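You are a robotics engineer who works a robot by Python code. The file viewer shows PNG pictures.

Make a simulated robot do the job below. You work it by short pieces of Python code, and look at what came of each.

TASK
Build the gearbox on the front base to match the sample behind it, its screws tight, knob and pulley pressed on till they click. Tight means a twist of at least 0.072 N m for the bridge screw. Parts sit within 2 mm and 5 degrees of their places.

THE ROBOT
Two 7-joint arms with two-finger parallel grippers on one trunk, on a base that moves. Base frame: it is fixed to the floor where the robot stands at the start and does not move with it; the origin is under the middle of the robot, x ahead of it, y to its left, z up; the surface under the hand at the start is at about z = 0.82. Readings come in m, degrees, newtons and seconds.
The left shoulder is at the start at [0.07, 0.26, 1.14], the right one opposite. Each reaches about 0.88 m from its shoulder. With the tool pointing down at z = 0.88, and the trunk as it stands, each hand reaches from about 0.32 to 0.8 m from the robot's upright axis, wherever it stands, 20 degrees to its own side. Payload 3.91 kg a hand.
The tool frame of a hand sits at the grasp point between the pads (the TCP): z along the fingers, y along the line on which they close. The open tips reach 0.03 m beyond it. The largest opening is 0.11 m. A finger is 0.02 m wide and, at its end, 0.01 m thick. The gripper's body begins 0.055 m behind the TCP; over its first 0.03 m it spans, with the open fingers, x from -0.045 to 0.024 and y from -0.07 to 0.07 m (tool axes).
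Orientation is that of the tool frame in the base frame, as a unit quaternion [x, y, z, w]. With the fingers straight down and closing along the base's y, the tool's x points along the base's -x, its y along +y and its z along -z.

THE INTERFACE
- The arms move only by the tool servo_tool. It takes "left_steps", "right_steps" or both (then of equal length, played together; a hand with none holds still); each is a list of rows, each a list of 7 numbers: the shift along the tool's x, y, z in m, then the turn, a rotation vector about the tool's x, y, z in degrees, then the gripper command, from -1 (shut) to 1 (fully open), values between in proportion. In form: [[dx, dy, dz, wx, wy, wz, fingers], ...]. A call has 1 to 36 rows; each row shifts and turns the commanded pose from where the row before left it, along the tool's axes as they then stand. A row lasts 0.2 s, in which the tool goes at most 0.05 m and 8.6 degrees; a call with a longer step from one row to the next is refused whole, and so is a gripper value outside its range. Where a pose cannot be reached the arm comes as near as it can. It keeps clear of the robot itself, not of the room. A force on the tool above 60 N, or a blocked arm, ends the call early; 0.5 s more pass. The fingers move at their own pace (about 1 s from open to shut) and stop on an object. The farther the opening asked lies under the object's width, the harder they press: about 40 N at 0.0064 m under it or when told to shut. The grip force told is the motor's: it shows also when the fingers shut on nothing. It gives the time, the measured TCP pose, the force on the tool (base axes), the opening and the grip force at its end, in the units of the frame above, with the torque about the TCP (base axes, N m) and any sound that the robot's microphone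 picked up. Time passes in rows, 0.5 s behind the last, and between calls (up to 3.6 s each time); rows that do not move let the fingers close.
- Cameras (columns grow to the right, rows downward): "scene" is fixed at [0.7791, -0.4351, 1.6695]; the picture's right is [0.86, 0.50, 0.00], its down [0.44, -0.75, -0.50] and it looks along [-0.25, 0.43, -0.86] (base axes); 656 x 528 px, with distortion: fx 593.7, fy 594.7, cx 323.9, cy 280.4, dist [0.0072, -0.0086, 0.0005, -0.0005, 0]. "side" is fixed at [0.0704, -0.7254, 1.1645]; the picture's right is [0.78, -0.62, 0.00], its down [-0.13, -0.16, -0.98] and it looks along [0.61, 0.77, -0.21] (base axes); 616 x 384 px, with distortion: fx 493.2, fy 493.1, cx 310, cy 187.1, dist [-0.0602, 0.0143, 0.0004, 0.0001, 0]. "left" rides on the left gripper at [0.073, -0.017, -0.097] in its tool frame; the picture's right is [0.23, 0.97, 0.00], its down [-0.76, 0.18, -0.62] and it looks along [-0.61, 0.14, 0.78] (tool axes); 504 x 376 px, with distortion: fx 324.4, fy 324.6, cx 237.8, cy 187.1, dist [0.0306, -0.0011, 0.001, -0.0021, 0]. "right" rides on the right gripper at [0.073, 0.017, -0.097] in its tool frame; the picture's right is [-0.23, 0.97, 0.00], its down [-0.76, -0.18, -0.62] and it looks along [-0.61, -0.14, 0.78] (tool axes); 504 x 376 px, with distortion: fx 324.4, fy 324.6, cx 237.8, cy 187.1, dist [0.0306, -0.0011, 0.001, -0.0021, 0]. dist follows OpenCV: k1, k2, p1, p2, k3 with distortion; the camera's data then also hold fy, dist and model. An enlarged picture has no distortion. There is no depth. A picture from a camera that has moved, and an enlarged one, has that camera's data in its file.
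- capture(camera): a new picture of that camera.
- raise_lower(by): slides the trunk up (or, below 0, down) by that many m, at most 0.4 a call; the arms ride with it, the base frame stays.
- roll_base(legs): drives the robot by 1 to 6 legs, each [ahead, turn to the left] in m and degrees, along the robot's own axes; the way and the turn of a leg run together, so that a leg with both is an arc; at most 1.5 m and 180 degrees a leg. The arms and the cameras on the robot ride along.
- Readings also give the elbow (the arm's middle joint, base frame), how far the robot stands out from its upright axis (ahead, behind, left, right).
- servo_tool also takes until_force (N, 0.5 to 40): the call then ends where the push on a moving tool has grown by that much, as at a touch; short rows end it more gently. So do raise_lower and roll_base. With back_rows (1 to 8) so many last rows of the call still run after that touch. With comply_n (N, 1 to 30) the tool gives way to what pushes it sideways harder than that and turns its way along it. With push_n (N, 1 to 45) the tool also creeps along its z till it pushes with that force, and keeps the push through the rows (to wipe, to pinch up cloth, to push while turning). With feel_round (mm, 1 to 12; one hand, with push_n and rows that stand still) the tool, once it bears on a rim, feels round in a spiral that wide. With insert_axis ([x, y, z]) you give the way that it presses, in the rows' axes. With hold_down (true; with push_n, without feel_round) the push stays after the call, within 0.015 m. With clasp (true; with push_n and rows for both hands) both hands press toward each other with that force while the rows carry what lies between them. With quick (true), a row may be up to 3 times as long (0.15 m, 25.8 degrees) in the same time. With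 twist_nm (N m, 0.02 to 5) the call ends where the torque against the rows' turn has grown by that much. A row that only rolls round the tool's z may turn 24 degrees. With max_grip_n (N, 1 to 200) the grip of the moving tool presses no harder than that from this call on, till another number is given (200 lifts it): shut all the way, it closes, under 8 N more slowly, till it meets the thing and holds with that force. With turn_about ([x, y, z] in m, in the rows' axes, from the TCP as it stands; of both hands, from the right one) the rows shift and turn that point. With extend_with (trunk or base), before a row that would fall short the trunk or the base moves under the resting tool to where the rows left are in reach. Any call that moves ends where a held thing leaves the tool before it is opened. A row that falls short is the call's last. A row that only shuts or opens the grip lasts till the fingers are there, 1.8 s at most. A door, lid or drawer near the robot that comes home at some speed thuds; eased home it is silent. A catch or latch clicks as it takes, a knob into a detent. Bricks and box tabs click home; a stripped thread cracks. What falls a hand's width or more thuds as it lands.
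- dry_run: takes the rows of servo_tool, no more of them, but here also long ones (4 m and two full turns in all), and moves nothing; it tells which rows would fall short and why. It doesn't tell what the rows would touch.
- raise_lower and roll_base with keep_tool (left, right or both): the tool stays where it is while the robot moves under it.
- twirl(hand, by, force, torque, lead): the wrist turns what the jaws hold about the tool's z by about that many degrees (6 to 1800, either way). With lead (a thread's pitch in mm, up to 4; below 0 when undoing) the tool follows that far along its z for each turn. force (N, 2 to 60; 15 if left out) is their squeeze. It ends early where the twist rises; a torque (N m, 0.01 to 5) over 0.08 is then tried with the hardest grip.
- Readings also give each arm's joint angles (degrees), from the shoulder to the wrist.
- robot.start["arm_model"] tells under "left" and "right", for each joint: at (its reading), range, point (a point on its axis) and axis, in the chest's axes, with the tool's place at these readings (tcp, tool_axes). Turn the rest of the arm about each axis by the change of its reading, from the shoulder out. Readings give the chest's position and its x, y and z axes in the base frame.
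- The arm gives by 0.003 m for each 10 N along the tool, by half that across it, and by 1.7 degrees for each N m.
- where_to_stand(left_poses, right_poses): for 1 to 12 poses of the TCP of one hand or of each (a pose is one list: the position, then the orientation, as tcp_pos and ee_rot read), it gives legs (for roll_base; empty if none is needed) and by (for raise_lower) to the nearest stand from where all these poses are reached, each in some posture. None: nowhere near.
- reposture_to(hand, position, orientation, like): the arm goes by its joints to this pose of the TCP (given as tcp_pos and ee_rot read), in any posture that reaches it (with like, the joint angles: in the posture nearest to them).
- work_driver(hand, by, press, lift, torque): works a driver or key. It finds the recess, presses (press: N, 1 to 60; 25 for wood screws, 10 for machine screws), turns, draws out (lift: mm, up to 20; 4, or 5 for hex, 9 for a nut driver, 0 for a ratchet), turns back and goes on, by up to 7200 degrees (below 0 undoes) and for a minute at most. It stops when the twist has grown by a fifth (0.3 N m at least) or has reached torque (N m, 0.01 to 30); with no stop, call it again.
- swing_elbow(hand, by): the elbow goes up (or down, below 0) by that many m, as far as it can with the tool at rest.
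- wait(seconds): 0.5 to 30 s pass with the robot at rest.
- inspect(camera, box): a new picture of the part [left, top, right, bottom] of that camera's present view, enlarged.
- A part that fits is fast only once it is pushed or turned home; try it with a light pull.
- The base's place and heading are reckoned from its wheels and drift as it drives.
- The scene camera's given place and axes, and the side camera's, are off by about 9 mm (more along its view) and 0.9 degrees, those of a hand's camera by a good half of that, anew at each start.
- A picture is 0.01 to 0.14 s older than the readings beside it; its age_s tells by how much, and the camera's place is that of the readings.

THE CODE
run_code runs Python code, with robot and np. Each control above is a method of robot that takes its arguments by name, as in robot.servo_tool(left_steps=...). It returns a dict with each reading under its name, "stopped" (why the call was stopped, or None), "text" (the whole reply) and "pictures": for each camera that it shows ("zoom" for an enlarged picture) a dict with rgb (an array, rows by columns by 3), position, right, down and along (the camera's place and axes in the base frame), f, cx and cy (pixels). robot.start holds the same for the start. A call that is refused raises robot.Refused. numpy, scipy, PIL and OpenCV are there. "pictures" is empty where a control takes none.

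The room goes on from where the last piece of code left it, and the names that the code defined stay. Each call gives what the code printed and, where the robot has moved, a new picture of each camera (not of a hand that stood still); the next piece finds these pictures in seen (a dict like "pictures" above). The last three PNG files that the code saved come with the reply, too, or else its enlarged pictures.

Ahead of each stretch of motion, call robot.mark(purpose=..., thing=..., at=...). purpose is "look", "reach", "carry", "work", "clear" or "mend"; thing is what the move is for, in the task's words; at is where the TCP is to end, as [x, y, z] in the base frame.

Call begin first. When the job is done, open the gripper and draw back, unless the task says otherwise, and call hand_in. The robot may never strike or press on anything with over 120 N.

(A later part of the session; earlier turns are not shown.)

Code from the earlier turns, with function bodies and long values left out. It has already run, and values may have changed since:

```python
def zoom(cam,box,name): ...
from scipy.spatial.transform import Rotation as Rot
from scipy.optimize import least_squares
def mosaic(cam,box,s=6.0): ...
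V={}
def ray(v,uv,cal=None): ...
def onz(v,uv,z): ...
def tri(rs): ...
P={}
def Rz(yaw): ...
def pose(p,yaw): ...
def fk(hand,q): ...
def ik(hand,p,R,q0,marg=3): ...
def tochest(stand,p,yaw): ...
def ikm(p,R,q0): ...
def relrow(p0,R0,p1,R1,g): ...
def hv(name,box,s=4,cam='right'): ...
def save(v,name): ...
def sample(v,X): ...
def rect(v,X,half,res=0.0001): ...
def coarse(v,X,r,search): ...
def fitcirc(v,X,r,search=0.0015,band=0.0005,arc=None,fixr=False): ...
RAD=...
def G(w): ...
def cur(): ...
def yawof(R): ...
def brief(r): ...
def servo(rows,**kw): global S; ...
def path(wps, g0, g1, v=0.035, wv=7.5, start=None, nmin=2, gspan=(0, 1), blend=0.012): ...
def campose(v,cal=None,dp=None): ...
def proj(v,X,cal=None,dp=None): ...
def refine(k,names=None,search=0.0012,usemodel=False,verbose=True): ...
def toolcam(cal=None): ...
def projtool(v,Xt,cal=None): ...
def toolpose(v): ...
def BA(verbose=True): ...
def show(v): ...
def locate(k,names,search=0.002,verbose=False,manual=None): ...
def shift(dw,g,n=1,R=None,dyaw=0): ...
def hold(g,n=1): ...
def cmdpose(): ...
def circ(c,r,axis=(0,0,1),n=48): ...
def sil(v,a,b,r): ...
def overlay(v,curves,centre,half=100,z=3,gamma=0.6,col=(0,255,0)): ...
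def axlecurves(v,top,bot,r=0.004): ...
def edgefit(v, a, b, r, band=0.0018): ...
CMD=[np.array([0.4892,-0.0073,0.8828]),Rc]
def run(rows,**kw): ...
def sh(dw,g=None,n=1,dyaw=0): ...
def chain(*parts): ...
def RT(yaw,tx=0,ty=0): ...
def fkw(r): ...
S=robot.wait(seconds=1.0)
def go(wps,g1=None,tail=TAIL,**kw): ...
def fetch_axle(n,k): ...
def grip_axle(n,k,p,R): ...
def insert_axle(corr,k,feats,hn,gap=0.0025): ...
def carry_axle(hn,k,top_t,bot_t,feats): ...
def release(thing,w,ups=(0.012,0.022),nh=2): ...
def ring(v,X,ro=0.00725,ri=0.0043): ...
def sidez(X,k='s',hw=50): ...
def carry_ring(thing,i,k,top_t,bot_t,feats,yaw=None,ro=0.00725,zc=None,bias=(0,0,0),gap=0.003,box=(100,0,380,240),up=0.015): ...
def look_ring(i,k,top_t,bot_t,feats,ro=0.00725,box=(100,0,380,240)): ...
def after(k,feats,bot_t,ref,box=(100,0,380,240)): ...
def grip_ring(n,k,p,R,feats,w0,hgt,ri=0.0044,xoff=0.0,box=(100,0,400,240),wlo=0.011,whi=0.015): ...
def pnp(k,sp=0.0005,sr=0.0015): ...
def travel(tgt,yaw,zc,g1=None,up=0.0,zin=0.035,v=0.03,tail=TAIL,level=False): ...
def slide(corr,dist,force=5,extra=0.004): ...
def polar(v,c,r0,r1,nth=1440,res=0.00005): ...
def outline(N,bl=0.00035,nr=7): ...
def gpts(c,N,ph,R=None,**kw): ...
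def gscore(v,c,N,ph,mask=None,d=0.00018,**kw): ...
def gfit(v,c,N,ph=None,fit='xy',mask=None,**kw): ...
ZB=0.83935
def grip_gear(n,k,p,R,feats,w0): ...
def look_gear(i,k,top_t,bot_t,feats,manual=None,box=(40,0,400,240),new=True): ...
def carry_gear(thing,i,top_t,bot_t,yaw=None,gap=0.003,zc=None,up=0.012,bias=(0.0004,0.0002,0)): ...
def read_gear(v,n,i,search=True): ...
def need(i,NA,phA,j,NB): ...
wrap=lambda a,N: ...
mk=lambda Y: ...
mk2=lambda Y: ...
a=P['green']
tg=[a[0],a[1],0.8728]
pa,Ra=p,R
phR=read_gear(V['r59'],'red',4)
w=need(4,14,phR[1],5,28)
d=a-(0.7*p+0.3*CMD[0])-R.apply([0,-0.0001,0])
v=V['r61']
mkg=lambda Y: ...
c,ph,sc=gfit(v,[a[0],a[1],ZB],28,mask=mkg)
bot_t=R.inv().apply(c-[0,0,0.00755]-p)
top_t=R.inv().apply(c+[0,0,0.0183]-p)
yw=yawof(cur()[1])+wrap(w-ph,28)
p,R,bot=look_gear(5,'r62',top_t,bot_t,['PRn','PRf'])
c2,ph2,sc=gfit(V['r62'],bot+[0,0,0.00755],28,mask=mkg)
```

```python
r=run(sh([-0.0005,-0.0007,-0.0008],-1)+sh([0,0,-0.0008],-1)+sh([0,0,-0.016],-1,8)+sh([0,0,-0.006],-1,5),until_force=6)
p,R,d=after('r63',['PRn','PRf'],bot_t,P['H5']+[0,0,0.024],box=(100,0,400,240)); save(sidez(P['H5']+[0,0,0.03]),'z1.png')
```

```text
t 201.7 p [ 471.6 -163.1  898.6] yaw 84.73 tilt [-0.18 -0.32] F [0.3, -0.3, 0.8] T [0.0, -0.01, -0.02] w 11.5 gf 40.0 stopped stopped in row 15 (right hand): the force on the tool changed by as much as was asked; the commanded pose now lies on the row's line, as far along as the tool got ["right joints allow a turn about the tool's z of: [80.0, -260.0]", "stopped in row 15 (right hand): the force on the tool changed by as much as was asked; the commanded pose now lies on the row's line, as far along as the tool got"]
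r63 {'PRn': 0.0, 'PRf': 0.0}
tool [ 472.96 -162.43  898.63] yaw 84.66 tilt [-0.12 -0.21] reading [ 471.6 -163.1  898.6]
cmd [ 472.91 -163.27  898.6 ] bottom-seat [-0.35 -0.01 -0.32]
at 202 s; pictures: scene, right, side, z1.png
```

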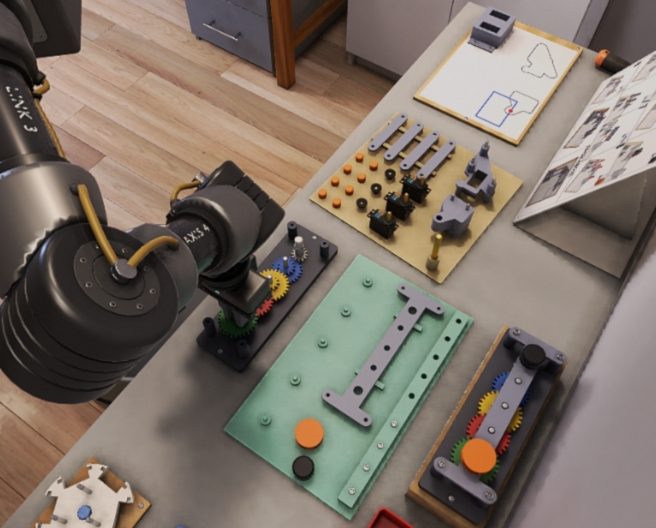

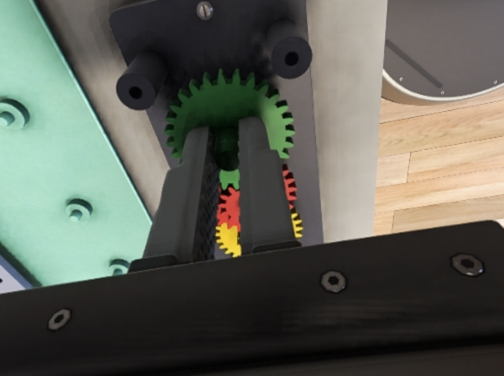

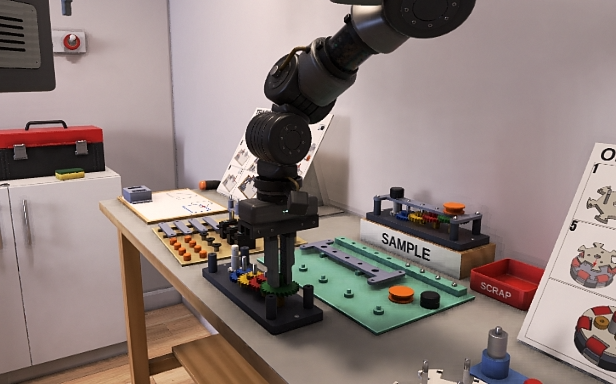

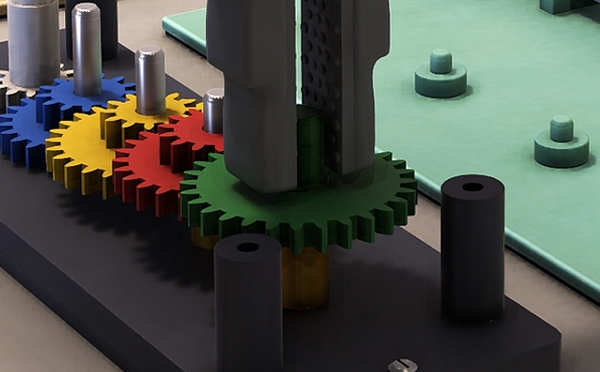

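```python
ang=lambda a,b:np.degrees(np.arctan2(*(P[a]-P[b])[[1,0]]))
print('bridge',ang('B1','B5'),'base',ang('H1','H5'),ang('PLf','PRf'),ang('BLf','BRf'))
BC=(P['B1']+P['B5'])/2; print(BC)
CMD[0]=np.array([0.4730,-0.1628,0.8987]); CMD[1]=RT(84.65,-0.12,-0.25)
release('green gear',0.022,ups=(0.010,0.016))
tg=[BC[0],BC[1],0.8612]
robot.mark(purpose='reach',thing='bridge',at=[float(x) for x in tg])
run(travel(tg,ang('B1','B5'),0.932,G(0.036),zin=0.035,level=True))
hv('r64',[60,0,420,250],4); p,R=locate('r64',['B4','B3','B2','B1'],verbose=True)
print('cmd',np.round(CMD[0]*1000,2),'in tool',np.round(R.inv().apply(BC-p)*1000,2)); save(V['r64'],'z1.png')
V['scene4']=mosaic('scene',[190,215,345,378],6); V['side4']=mosaic('side',[195,225,335,335],6); save(V['scene4'],'z2.png');save(V['side4'],'z3.png')
```

```text
bridge 84.19510100067691 base 84.21056790955359 84.20117471537264 84.18871635417773
[ 0.68616972 -0.09066453  0.83982362]
t 203.2 p [ 473.  -162.9  923.7] yaw 84.73 tilt [-0.18 -0.32] F [-0.1, -0.3, -0.5] T [-0.01, 0.0, 0.0] w 21.6 gf 0.0 stopped None ["right joints allow a turn about the tool's z of: [70.0, -260.0]"]
t 206.9 p [685.3 -92.4 861.3] yaw 84.09 tilt [-0.09 -0.08] F [-0.7, 0.7, 0.7] T [-0.01, 0.03, 0.0] w 35.5 gf 0.0 stopped None ["right joints allow a turn about the tool's z of: [110.0, -250.0]"]
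r64 B4:ok d[-0.11  0.7 ] r4.65 e0.027; B3:ok d[-0.08  0.79] r4.72 e0.027; B2:ok d[-0.04  0.9 ] r4.73 e0.022
r64 {'B4': 0.1, 'B3': 0.0, 'B2': 0.1}
tool [686.79 -91.34 861.38] yaw 83.88 tilt [-0.17 -0.06] reading [685.3 -92.4 861.3]
cmd [686.17 -90.66 861.2 ] in tool [-0.64  0.63 21.56]
at 207 s; pictures: scene, right, side, z1.png, z2.png, z3.png
```

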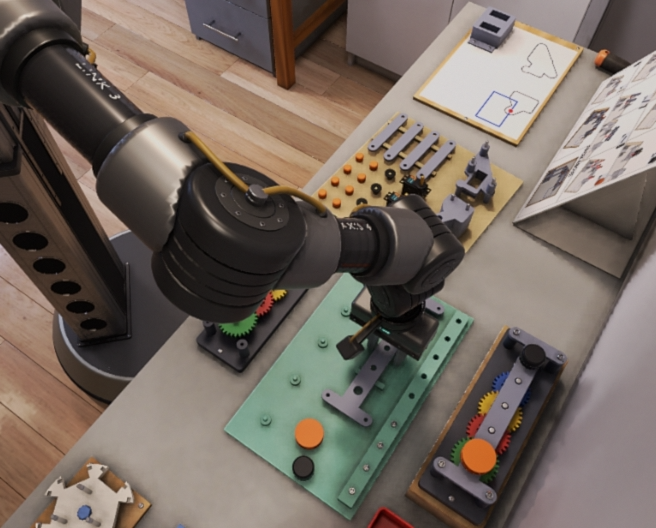

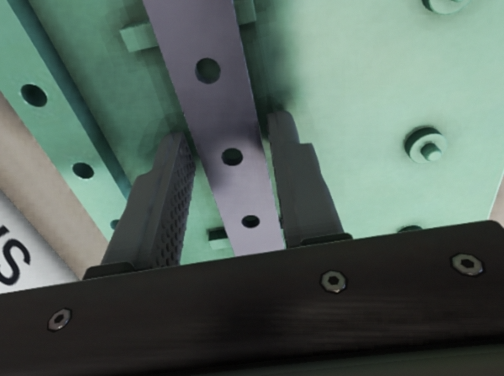

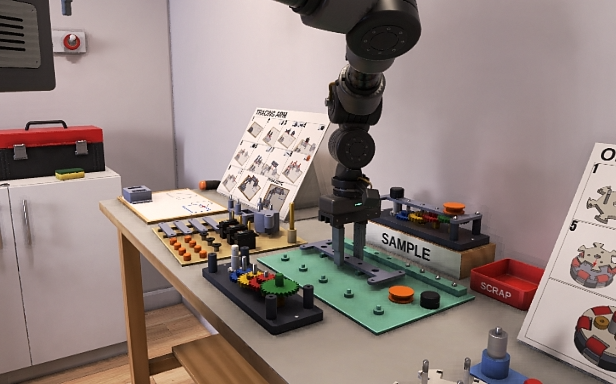

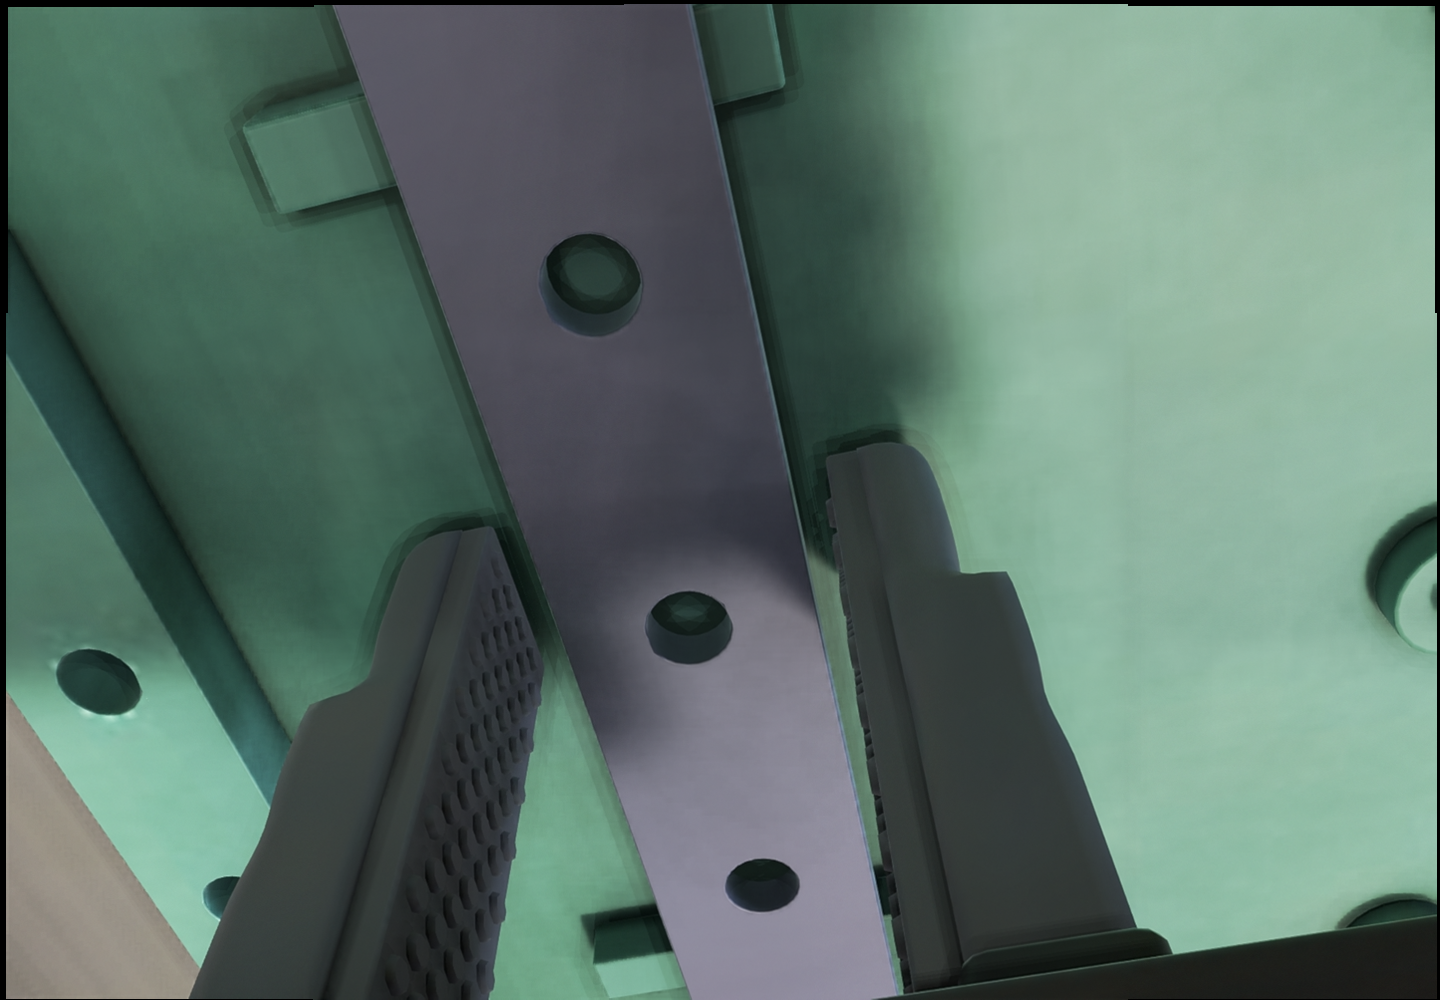

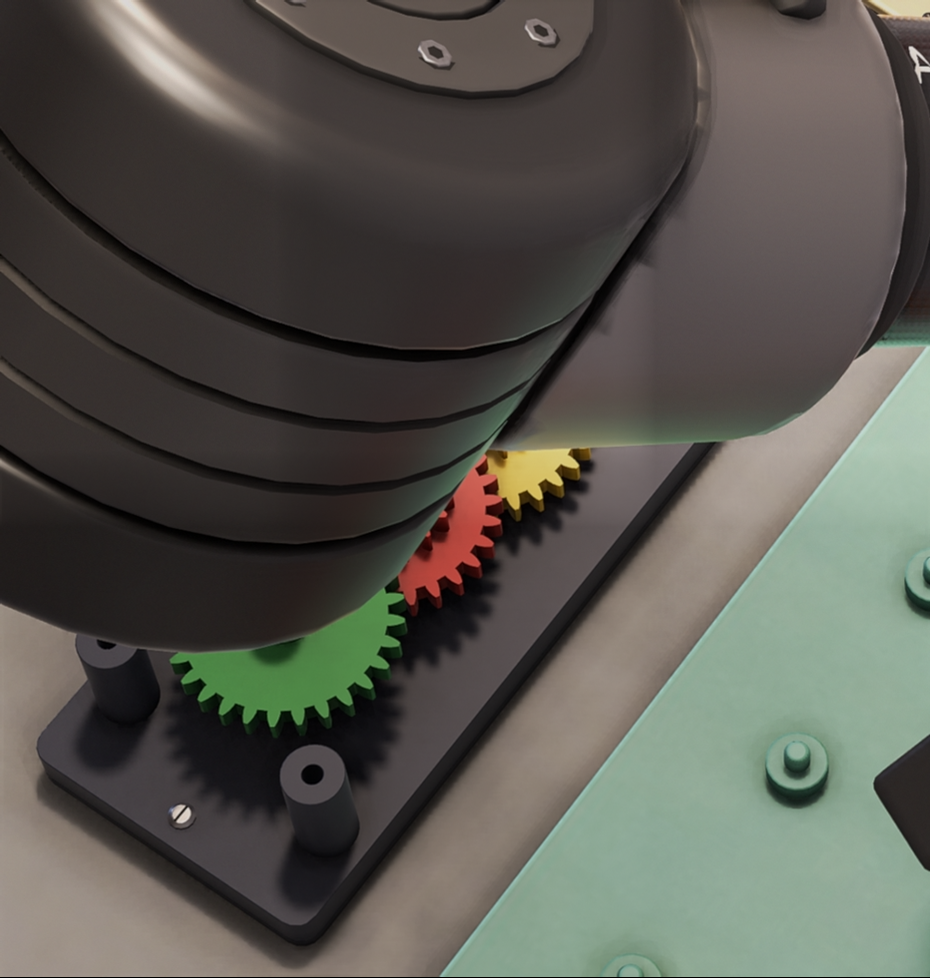

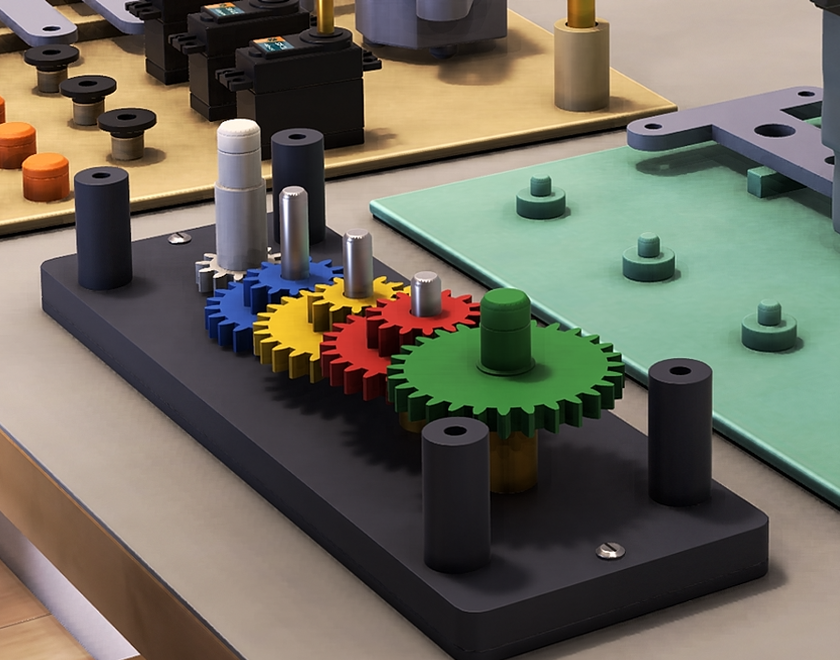

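```python
for i in (2,3,4): 
    X,rr,e=fitcirc(V['r64'],P[f'R{i}'],0.0045,0.001); print(i,np.round((X-P[f'R{i}'])*1000,2),rr,e)
    if i>2 and e<0.08: P[f'R{i}']=X
d=BC-(0.7*p+0.3*CMD[0])-R.apply([0,-0.0001,0]); d[2]=0
run(sh(d,G(0.031),1,dyaw=0.2)+hold(G(0.028))+hold(-1,2))
hv('r65',[60,0,420,250],4); p,R=locate('r65',['R3','R4']); v=V['r65']
Bt={}
for n in('B2','B3','B4'):
    X,rr,e=fitcirc(v,P[n],0.0047,0.0015); Bt[n]=R.inv().apply(X-p); print(n,np.round((X-P[n])*1000,2),np.round(Bt[n]*1000,2),round(rr*1000,2),round(e,3))
ub=Bt['B2']-Bt['B4']; print(np.linalg.norm(ub)); ub/=np.linalg.norm(ub); print('angle in hand',np.degrees(np.arctan2(ub[1],-ub[0])))
assert 0.02<S['right_gripper_width']<0.026
```

```text
2 [1.62 0.88 0.  ] 0.004132011116546203 0.10629339427795051
3 [-0.05 -0.21  0.  ] 0.004514790203903026 0.0290953562342276
4 [-0.22 -0.06  0.  ] 0.004599094434191845 0.02273426794876844
t 207.9 p [687.  -90.6 861. ] yaw 84.41 tilt [0. 0.] F [-0.1, 0.3, 0.0] T [0.0, -0.01, 0.01] w 27.1 gf 40.2 stopped None ["right joints allow a turn about the tool's z of: [110.0, -250.0]"]
r65 {'R3': 0.2, 'R4': 0.1}
tool [686.8  -90.17 860.63] yaw 84.35 tilt [-0.06 -0.12] reading [687.  -90.6 861. ]
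B2 [ 0.57 -0.17  0.  ] [-41.37  -0.13  20.73] 4.69 0.022
B3 [ 0.55 -0.02  0.  ] [-1.530e+00  2.000e-02  2.081e+01] 4.7 0.027
B4 [0.55 0.11 0.  ] [36.34  0.13 20.88] 4.62 0.027
0.0777040572648291
angle in hand -0.19731812039031915
Traceback (most recent call last):
  File "code73", line 12, in <module>
    assert 0.02<S['right_gripper_width']<0.026
           ^^^^^^^^^^^^^^^^^^^^^^^^^^^^^^^^^^^
AssertionError
at 208 s; pictures: scene, right, side, 955_zoom.png, 956_zoom.png, 957_zoom.png
```

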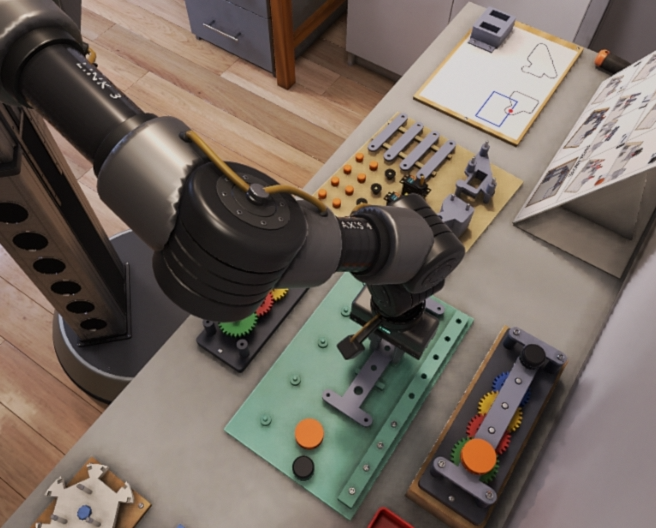

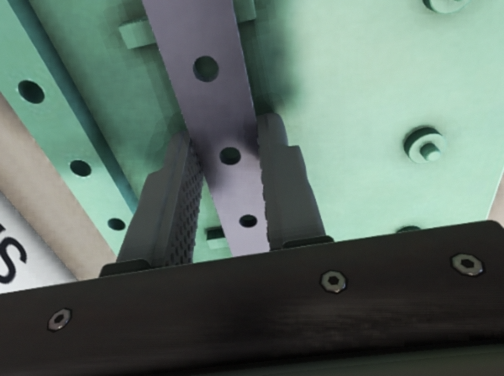

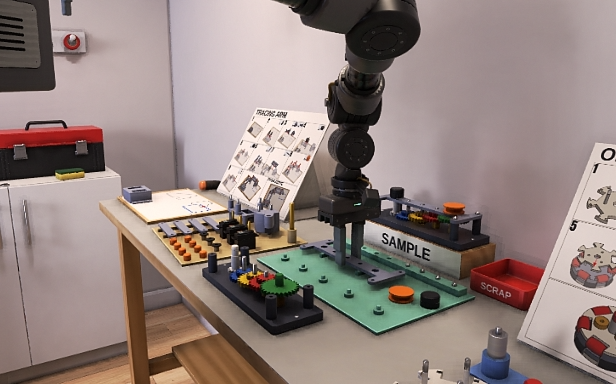

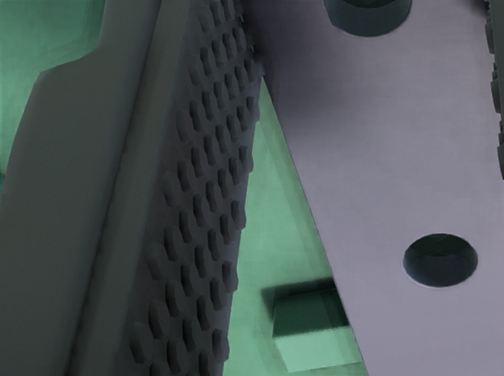

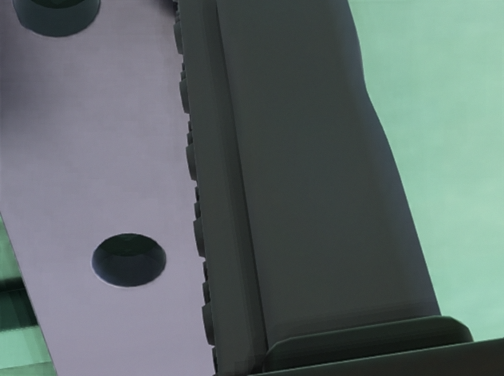

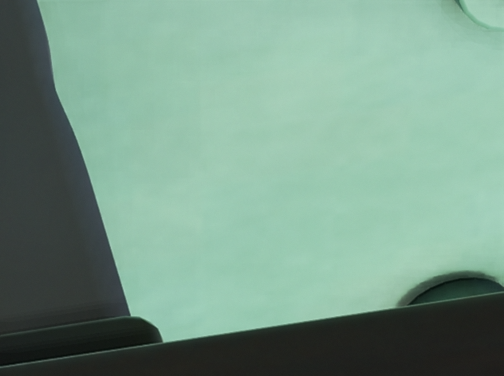

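```python
pc,_=toolcam(); kk=0.078/np.linalg.norm(Bt['B2']-Bt['B4'])
Bt={n:pc+(x-pc)*kk for n,x in Bt.items()}; print({n:np.round(x*1000,2) for n,x in Bt.items()})
ub=(Bt['B2']-Bt['B4'])/0.078
up_t=R.inv().apply([0,0,1]); vb=np.cross(up_t,ub); vb/=np.linalg.norm(vb)
c3=(Bt['B2']-0.04*ub+Bt['B3']+Bt['B4']+0.038*ub)/3
LOC={'B1':(76,0),'B2':(40,0),'B3':(0,0),'B4':(-38,0),'B5':(-80,0),'BLn':(104,32),'BLf':(104,-32),'BRn':(-108,32),'BRf':(-108,-32)}
BT={n:c3+ub*a_/1000+vb*b_/1000 for n,(a_,b_) in LOC.items()}
CMD[0]=(CMD[0]+p)/2; CMD[0][2]=0.8611
yb=np.degrees(np.arctan2(*R.apply(ub)[[1,0]])); dyaw=ang('H1','H5')-yb; print(yb,dyaw)
Ra=Rot.from_euler('z',dyaw,degrees=True)*R
h=np.array([P['H3'][0]+0.0003,P['H3'][1],0.8838+0.003+0.006])-Ra.apply(c3); print(h)
robot.mark(purpose='carry',thing='bridge',at=[float(h[0]),float(h[1]),0.894])
run(travel(h,yawof(CMD[1])+dyaw,0.942,up=0.035,zin=0.022))
hv('r66',[40,0,420,250],4); V['scene5']=mosaic('scene',[190,215,345,378],6); V['side5']=mosaic('side',[195,215,335,325],6)
save(V['r66'],'z1.png');save(V['scene5'],'z2.png');save(V['side5'],'z3.png')
```

```text
{'B2': array([-41.8 ,  -0.21,  21.18]), 'B3': array([-1.81, -0.06, 21.26]), 'B4': array([36.2 ,  0.06, 21.33])}
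84.14773315043007 0.06283475912351832
[ 0.48153888 -0.08458192  0.91406056]
t 212.0 p [481.6 -86.  912. ] yaw 84.49 tilt [ 0.08 -0.08] F [-0.1, -0.4, -1.3] T [0.04, 0.01, 0.01] w 27.1 gf 39.9 stopped None ["right joints allow a turn about the tool's z of: [60.0, -280.0]"]
at 212 s; pictures: scene, right, side, z1.png, z2.png, z3.png
```

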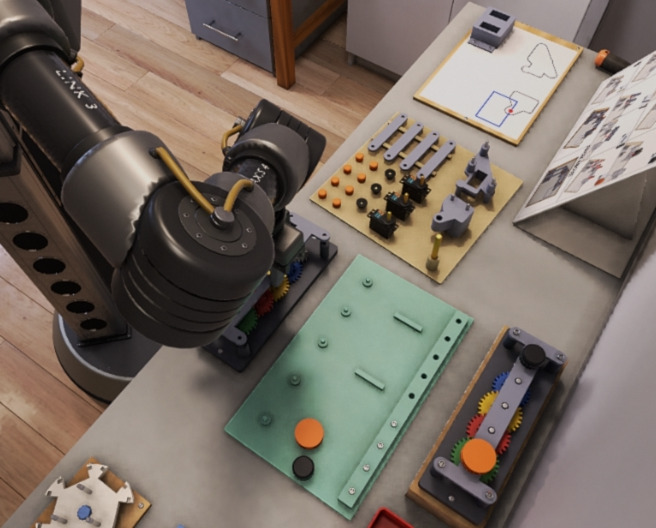

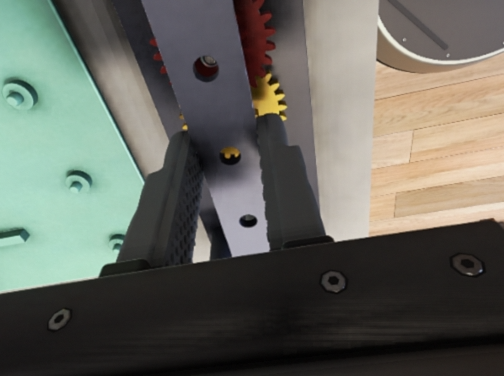

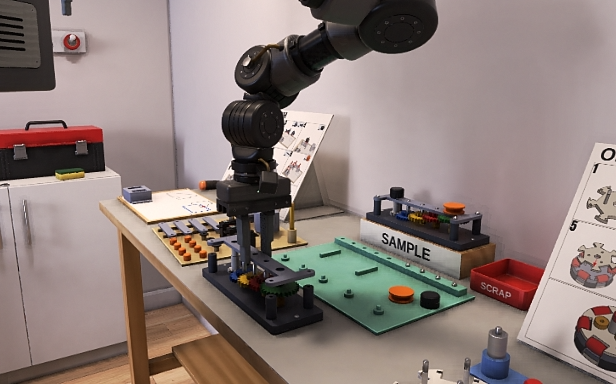

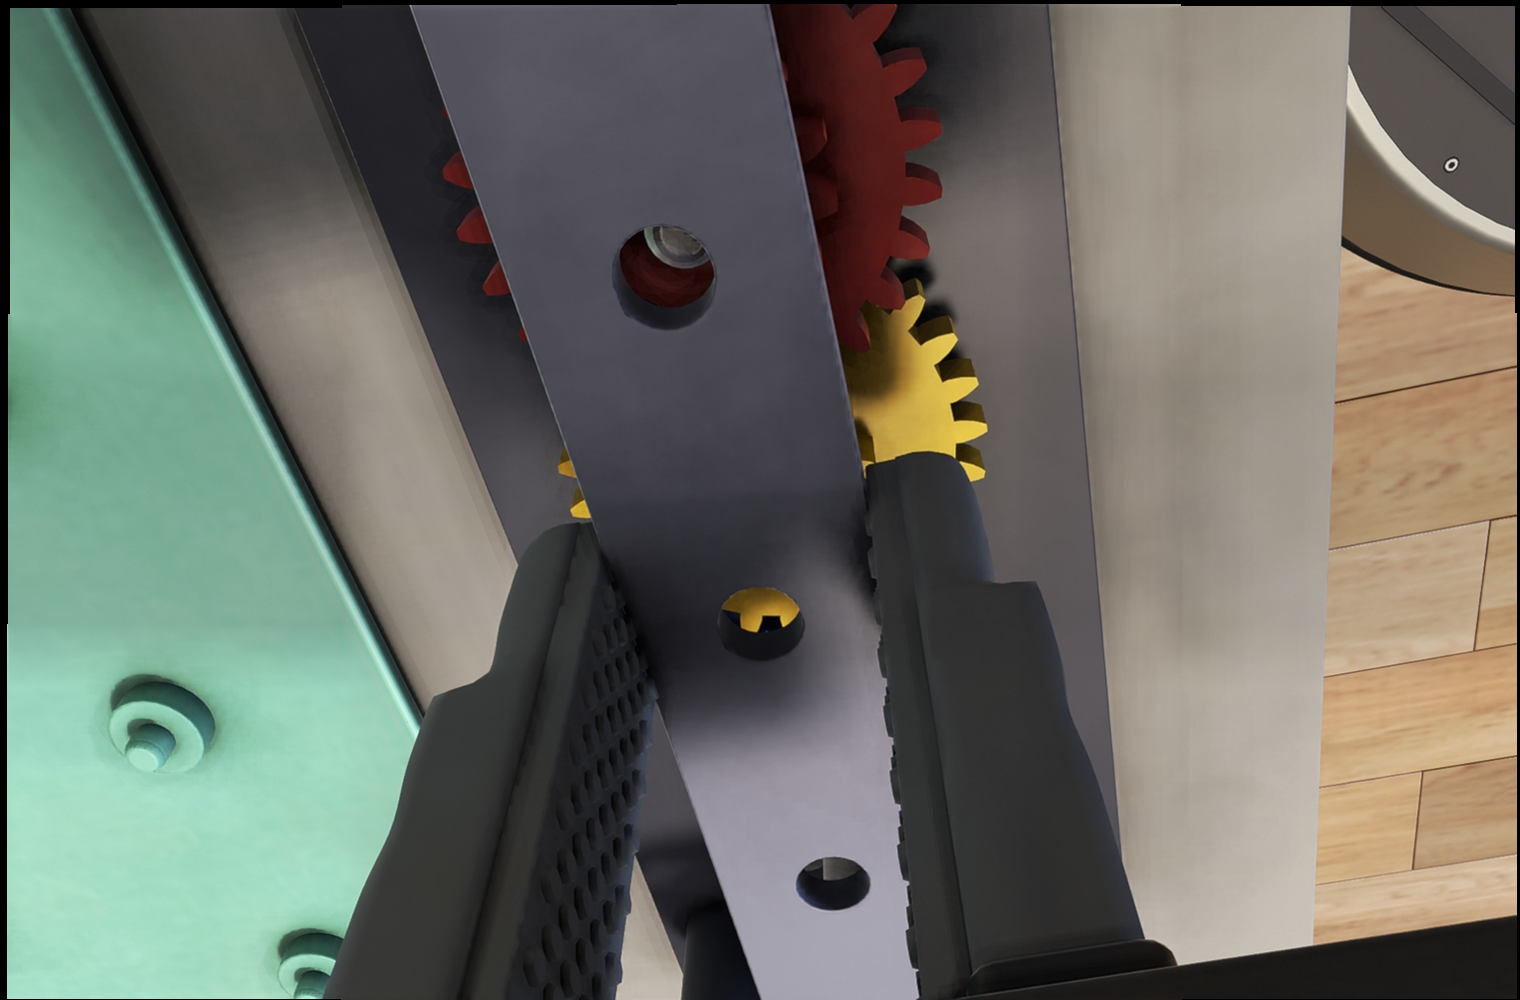

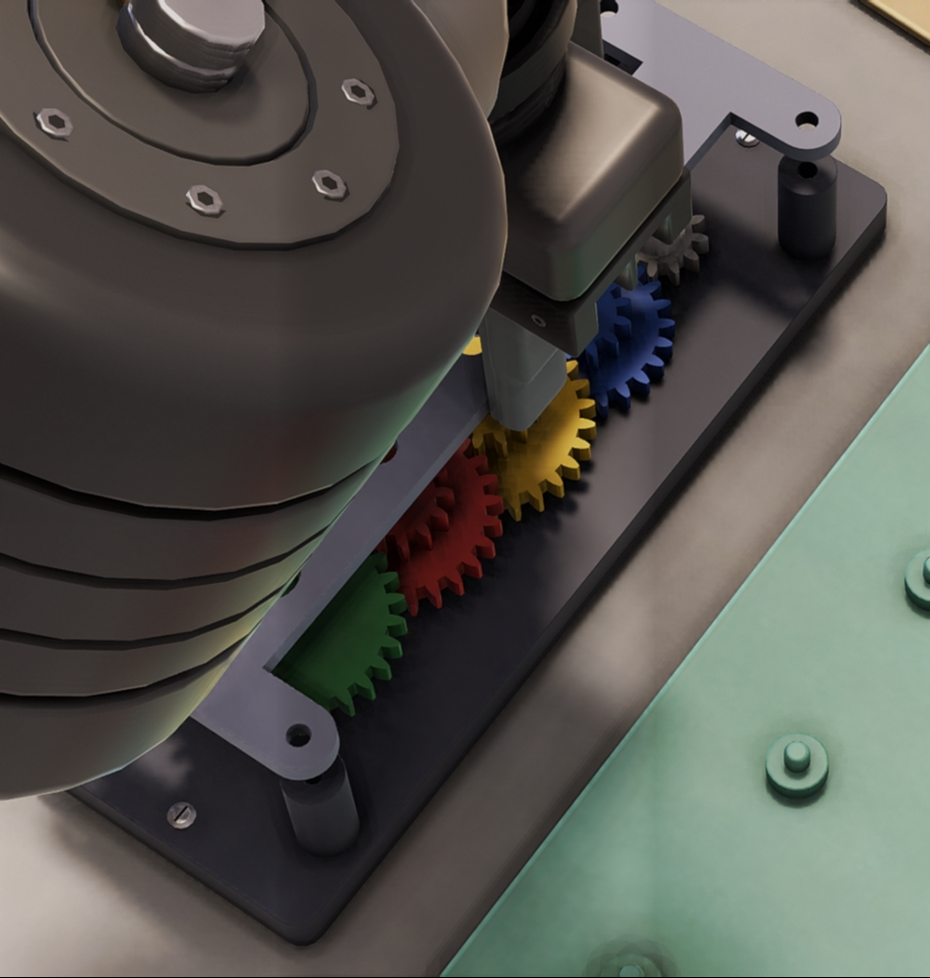

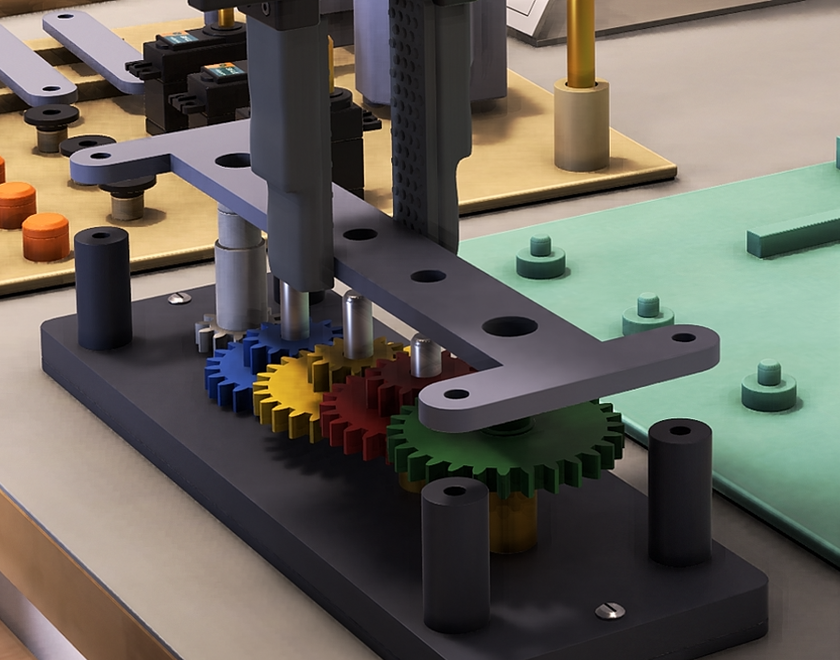

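```python
BASEC=(P['PLn']+P['PLf']+P['PRn']+P['PRf'])/4; UB=(P['PLn']+P['PLf']-P['PRn']-P['PRf']); UB[2]=0; UB/=np.linalg.norm(UB); VB=np.array([-UB[1],UB[0],0])
ZP=BASEC[2]; print('post top',ZP,'H3 from centre',(P['H3']-BASEC)@UB,(P['H3']-BASEC)@VB)
def bpts(x):
    M=Rot.from_rotvec(x[3:]).as_matrix()
    return {n:BASEC+[0,0,0.006]+x[:3]+M@(UB*(a_+2)/1000+VB*b_/1000) for n,(a_,b_) in LOC.items()}
def fitbridge(obs,z0):
    x=np.array([0,0,z0,0,0,0.])
    def solve(obs,x):
        def res(x):
            B=bpts(x); return np.concatenate([(proj(V[k],B[n])-uv) for k,o in obs.items() for n,uv in o.items()]+[x[3:]/0.02])
        s=least_squares(res,x,x_scale=0.001,loss='soft_l1',f_scale=0.5); return s.x,s.fun
    x,f=solve(obs,x); B=bpts(x); o2={}
    for k,o in obs.items():
        o2[k]={}
        for n in o:
            X,rr,e=fitcirc(V[k],B[n],RAD[n],0.0006)
            o2[k][n]=proj(V[k],X) if abs(rr-RAD[n])<0.0002 and e<0.09 else np.array(o[n],float)
    x,f=solve(o2,x); B=bpts(x)
    print('shift',np.round(x[:3]*1000,2),'rot',np.round(np.degrees(x[3:]),2),'rms',round(np.sqrt(np.mean(f**2)),2))
    for n,m in(('B1','H1'),('B5','H5'),('BLn','PLn'),('BLf','PLf'),('BRn','PRn'),('BRf','PRf')): print(n,np.round((B[n]-P[m])*1000,2),end='; ')
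    print(); return x,B
x,B=fitbridge({'scene5':dict(BLf=(807,121),BRf=(298,735)),'side5':dict(BLn=(99,156),BRn=(456,394),BRf=(684,338),B5=(509,326),B4=(429,276),B3=(360,235))},0.02)
for i,z0,z1 in((1,0.040,0.047),(5,0.040,0.047)):
    h=P[f'H{i}']; print(i,np.round(edgefit(V['side4'],h+[0,0,z0],h+[0,0,z1],0.006,0.0012)[0]*1000,2))
```

```text
post top 0.867069171950466 H3 from centre 0.004055890697284848 1.7541698576758245e-05
shift [ 0.2  -0.97 18.87] rot [-0.02  0.05 -0.07] rms 1.55
B1 [ 0.11 -3.04 57.88]; B5 [-0.1  -3.01 57.94]; BLn [ 0.33 -0.94 24.87]; BLf [ 0.33 -0.99 24.81]; BRn [ 0.07 -0.97 24.92]; BRf [ 0.07 -0.98 24.89]; 
1 [0.2  0.96]
5 [-0.86 -0.1 ]
at 212 s; pictures: none, as the robot has not moved
```

```python
c0=(P['BLn']+P['BLf']+P['BRn']+P['BRf'])/4; u0=(P['BLn']+P['BLf']-P['BRn']-P['BRf']); u0/=np.linalg.norm(u0); v0=np.array([-u0[1],u0[0],0])
print({n:np.round([(P[n]-c0)@u0*1000,(P[n]-c0)@v0*1000],2).tolist() for n in LOC})
print({n:np.round([(P[n]-BASEC)@UB*1000,(P[n]-BASEC)@VB*1000],2).tolist() for n in ['H1','H2','H3','H4','H5','PLn','PLf','PRn','PRf']})
LOC={'B1':(80,0),'B2':(44,0),'B3':(4,0),'B4':(-34,0),'B5':(-76,0),'BLn':(106,32),'BLf':(106,-32),'BRn':(-106,32),'BRf':(-106,-32)}
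def bpts(x):
    M=Rot.from_rotvec(x[3:]).as_matrix()
    return {n:BASEC+[0,0,0.006]+x[:3]+M@(UB*a_/1000+VB*b_/1000) for n,(a_,b_) in LOC.items()}
x,B=fitbridge({'scene5':dict(BLf=(807,121),BRf=(298,735)),'side5':dict(BLn=(99,156),BRn=(456,394),BRf=(684,338),B5=(509,326),B4=(429,276),B3=(360,235))},0.02)
```

```text
{'B1': [79.99, 0.0], 'B2': [43.98, 0.01], 'B3': [3.99, 0.01], 'B4': [-34.01, 0.02], 'B5': [-76.0, -0.01], 'BLn': [105.99, 32.01], 'BLf': [106.02, -32.01], 'BRn': [-106.01, 32.01], 'BRf': [-106.0, -32.01]}
{'H1': [80.06, 0.03], 'H2': [44.07, 0.01], 'H3': [4.06, 0.02], 'H4': [-33.92, 0.01], 'H5': [-75.94, -0.0], 'PLn': [106.0, 31.99], 'PLf': [105.97, -31.99], 'PRn': [-105.95, 32.0], 'PRf': [-106.02, -32.0]}
shift [ 0.27 -1.06 18.78] rot [ 0.   -0.05 -0.07] rms 0.14
B1 [ 0.39 -1.14 57.83]; B5 [ 0.18 -1.11 57.81]; BLn [ 0.4  -1.03 24.78]; BLf [ 0.41 -1.08 24.83]; BRn [ 0.14 -1.06 24.73]; BRf [ 0.15 -1.07 24.79];
at 212 s; pictures: none, as the robot has not moved
```

```python
r=run(sh([-0.0002,0.0008,-0.0006],-1,1,dyaw=0.05)+sh([0,0,-0.0006],-1)+sh([0,0,-0.0155],-1,8),until_force=6)
V['scene6']=mosaic('scene',[190,215,345,378],6); V['side6']=mosaic('side',[195,215,335,325],6)
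def guess(k,names,x): B=bpts(x); return {n:tuple(proj(V[k],B[n])) for n in names}
x0=np.array([0,-0.0002,0.002,0,0,0])
save(V['scene6'],'z2.png');save(V['side6'],'z3.png'); print(guess('scene6',['BLf','BRf'],x0),guess('side6',['BLn','BRn','BRf'],x0))
```

```text
t 214.5 p [479.7 -84.1 897. ] yaw 84.49 tilt [ 0.08 -0.08] F [-0.7, 0.0, -0.8] T [-0.01, 0.02, -0.04] w 27.1 gf 40.0 stopped None ["right joints allow a turn about the tool's z of: [60.0, -270.0]"]
{'BLf': (np.float64(806.7683123763926), np.float64(153.37895988559154)), 'BRf': (np.float64(307.7033239706374), np.float64(761.0557043437666))} {'BLn': (np.float64(99.78884638952798), np.float64(209.6280488781215)), 'BRn': (np.float64(454.74663130278867), np.float64(459.36789855394164)), 'BRf': (np.float64(680.6585420264747), np.float64(400.19099552925564))}
at 215 s; pictures: scene, right, side, z2.png, z3.png
```

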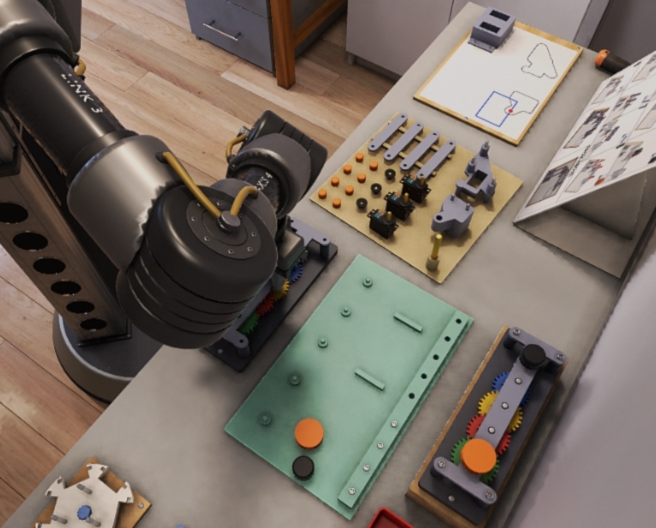

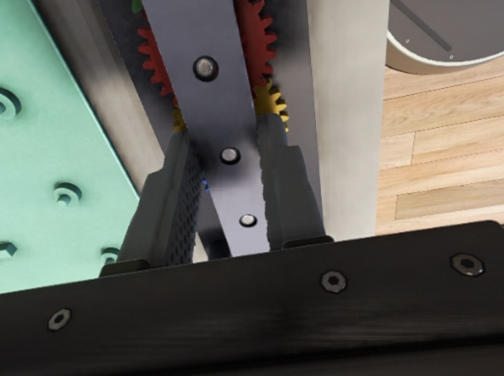

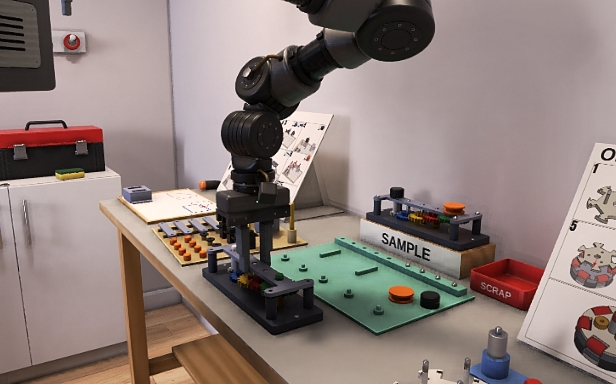

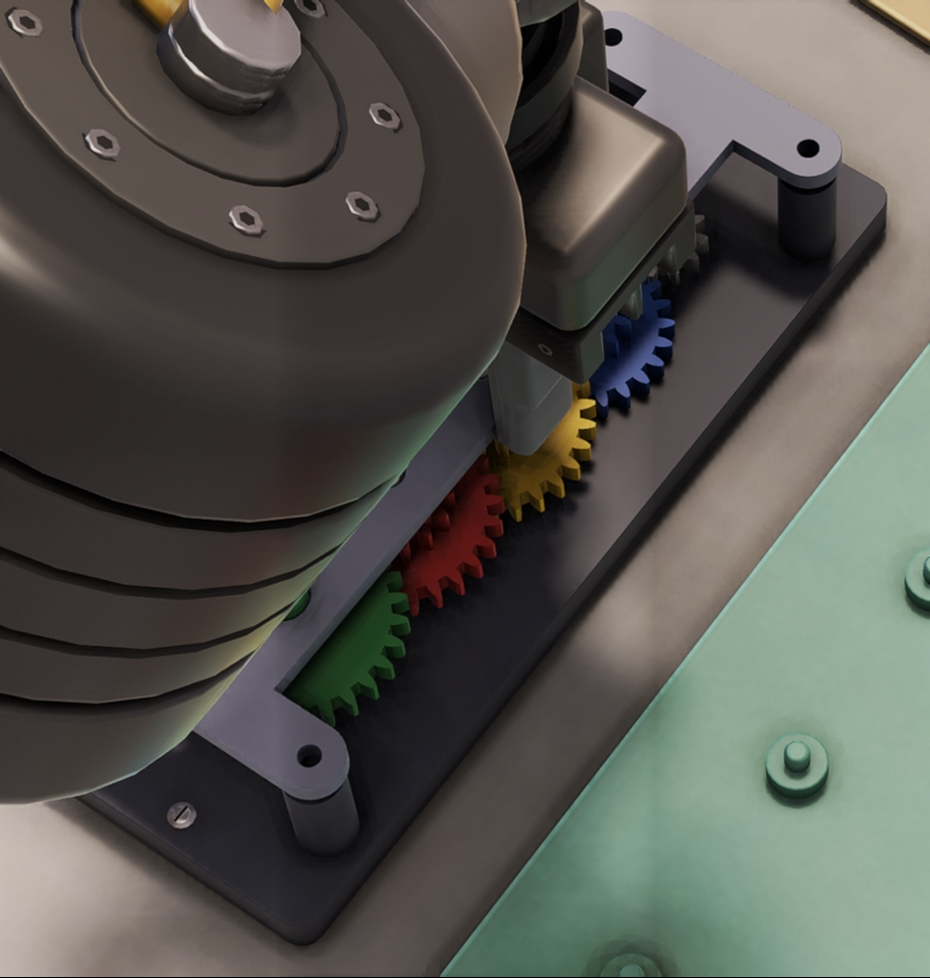

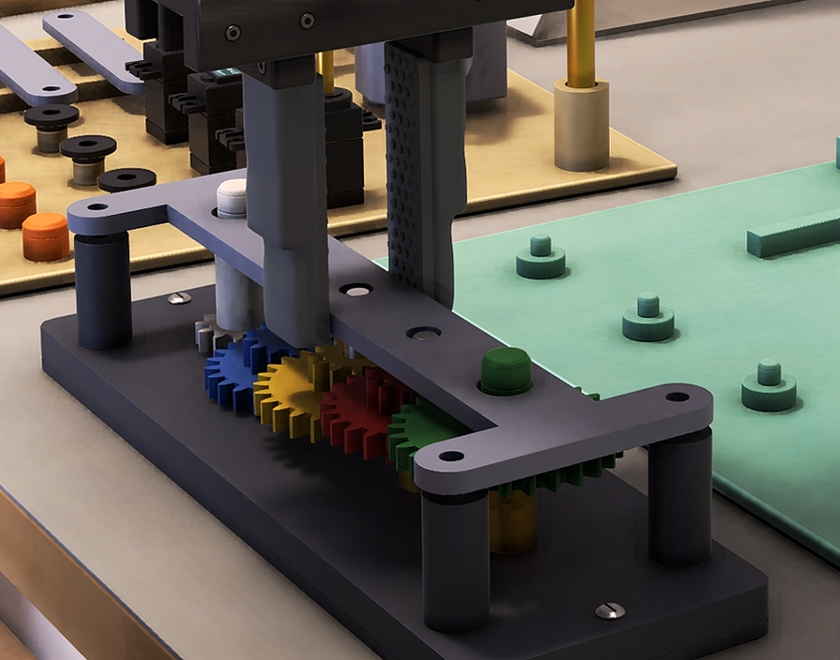

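```python
x,B=fitbridge({'scene6':dict(BLf=(808,149),BRf=(309,756)),'side6':dict(BLn=(97,207),BRn=(451,456),BRf=(677,397))},0.002)
```

```text
shift [-0.28  0.91  2.73] rot [ 0.04 -0.08  0.  ] rms 0.14
B1 [-0.26  0.84 41.83]; B5 [-0.28  0.85 41.71]; BLn [-0.29  0.91  8.79]; BLf [-0.27  0.94  8.87]; BRn [-0.28  0.85  8.59]; BRf [-0.27  0.92  8.68];
at 215 s; pictures: none, as the robot has not moved
```

```python
r=run(sh([0.00025,-0.0008,-0.0015],-1,2))
def bridge_now(z0,tag):
    V['sc'+tag]=mosaic('scene',[222,225,340,358],6); V['sd'+tag]=mosaic('side',[200,232,322,308],6)
    x0=np.array([0,0,z0,0,0,0]); B=bpts(x0); obs={}
    for k,ns in(('sc'+tag,['BLf','BRf']),('sd'+tag,['BLn','BRn','BRf'])):
        obs[k]={}
        for n in ns:
            X,rr,e=fitcirc(V[k],B[n],0.003,0.0022); obs[k][n]=tuple(proj(V[k],X))
    return fitbridge(obs,z0)
x,B=bridge_now(0.0012,'7'); save(V['sd7'],'z1.png')
```

```text
t 215.3 p [481.7 -86.1 894.5] yaw 84.49 tilt [0.08 0.08] F [-0.5, 0.0, -0.1] T [0.01, 0.0, 0.0] w 27.1 gf 40.3 stopped None ["right joints allow a turn about the tool's z of: [60.0, -270.0]"]
shift [0.42 0.24 1.22] rot [-0.01 -0.02  0.01] rms 0.16
B1 [ 0.43  0.17 40.25]; B5 [ 0.42  0.18 40.27]; BLn [0.39 0.24 7.21]; BLf [0.41 0.27 7.22]; BRn [0.42 0.18 7.21]; BRf [0.43 0.26 7.24];
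at 215 s; pictures: scene, side, z1.png
```

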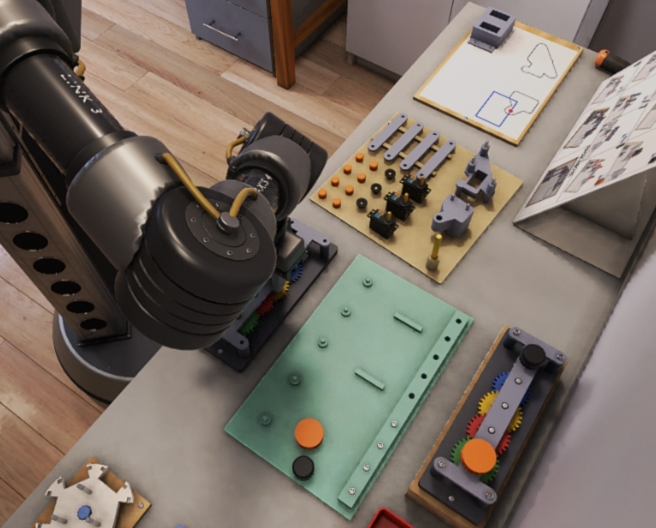

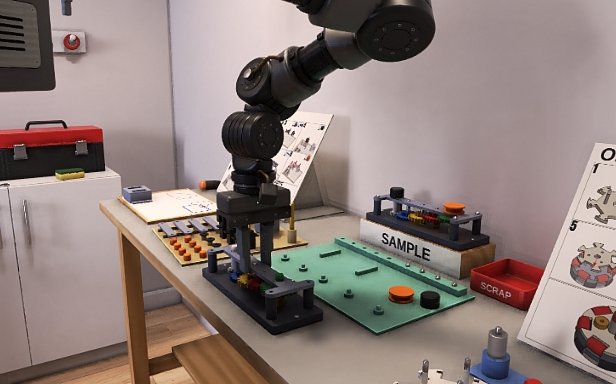

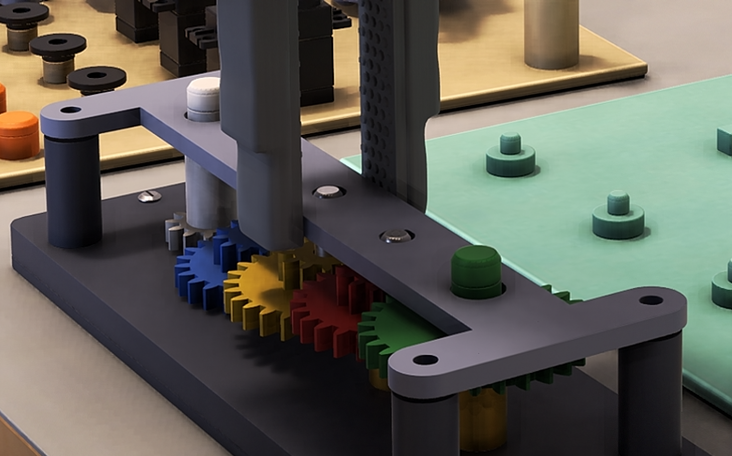

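```python
r=run(sh([-0.0003,-0.0002,-0.0005],-1,1)+sh([0,0,-0.004],-1,5),until_force=4)
x,B=bridge_now(0.0,'8'); save(V['sd8'],'z1.png')
```

```text
t 216.8 p [479.9 -85.2 893.5] yaw 84.49 tilt [0. 0.] F [-1.0, 0.1, -0.4] T [-0.02, -0.01, -0.02] w 27.1 gf 39.9 stopped stopped in row 5 (right hand): the force on the tool changed by as much as was asked; the commanded pose now lies on the row's line, as far along as the tool got ["right joints allow a turn about the tool's z of: [60.0, -270.0]", "stopped in row 5 (right hand): the force on the tool changed by as much as was asked; the commanded pose now lies on the row's line, as far along as the tool got"]
shift [-0.07 -0.21  0.01] rot [-0.01 -0.    0.01] rms 0.08
B1 [-0.06 -0.27 39.03]; B5 [-0.06 -0.27 39.06]; BLn [-0.09 -0.21  5.99]; BLf [-0.07 -0.17  5.99]; BRn [-0.06 -0.27  6.01]; BRf [-0.05 -0.19  6.03];
at 217 s; pictures: scene, side, z1.png
```

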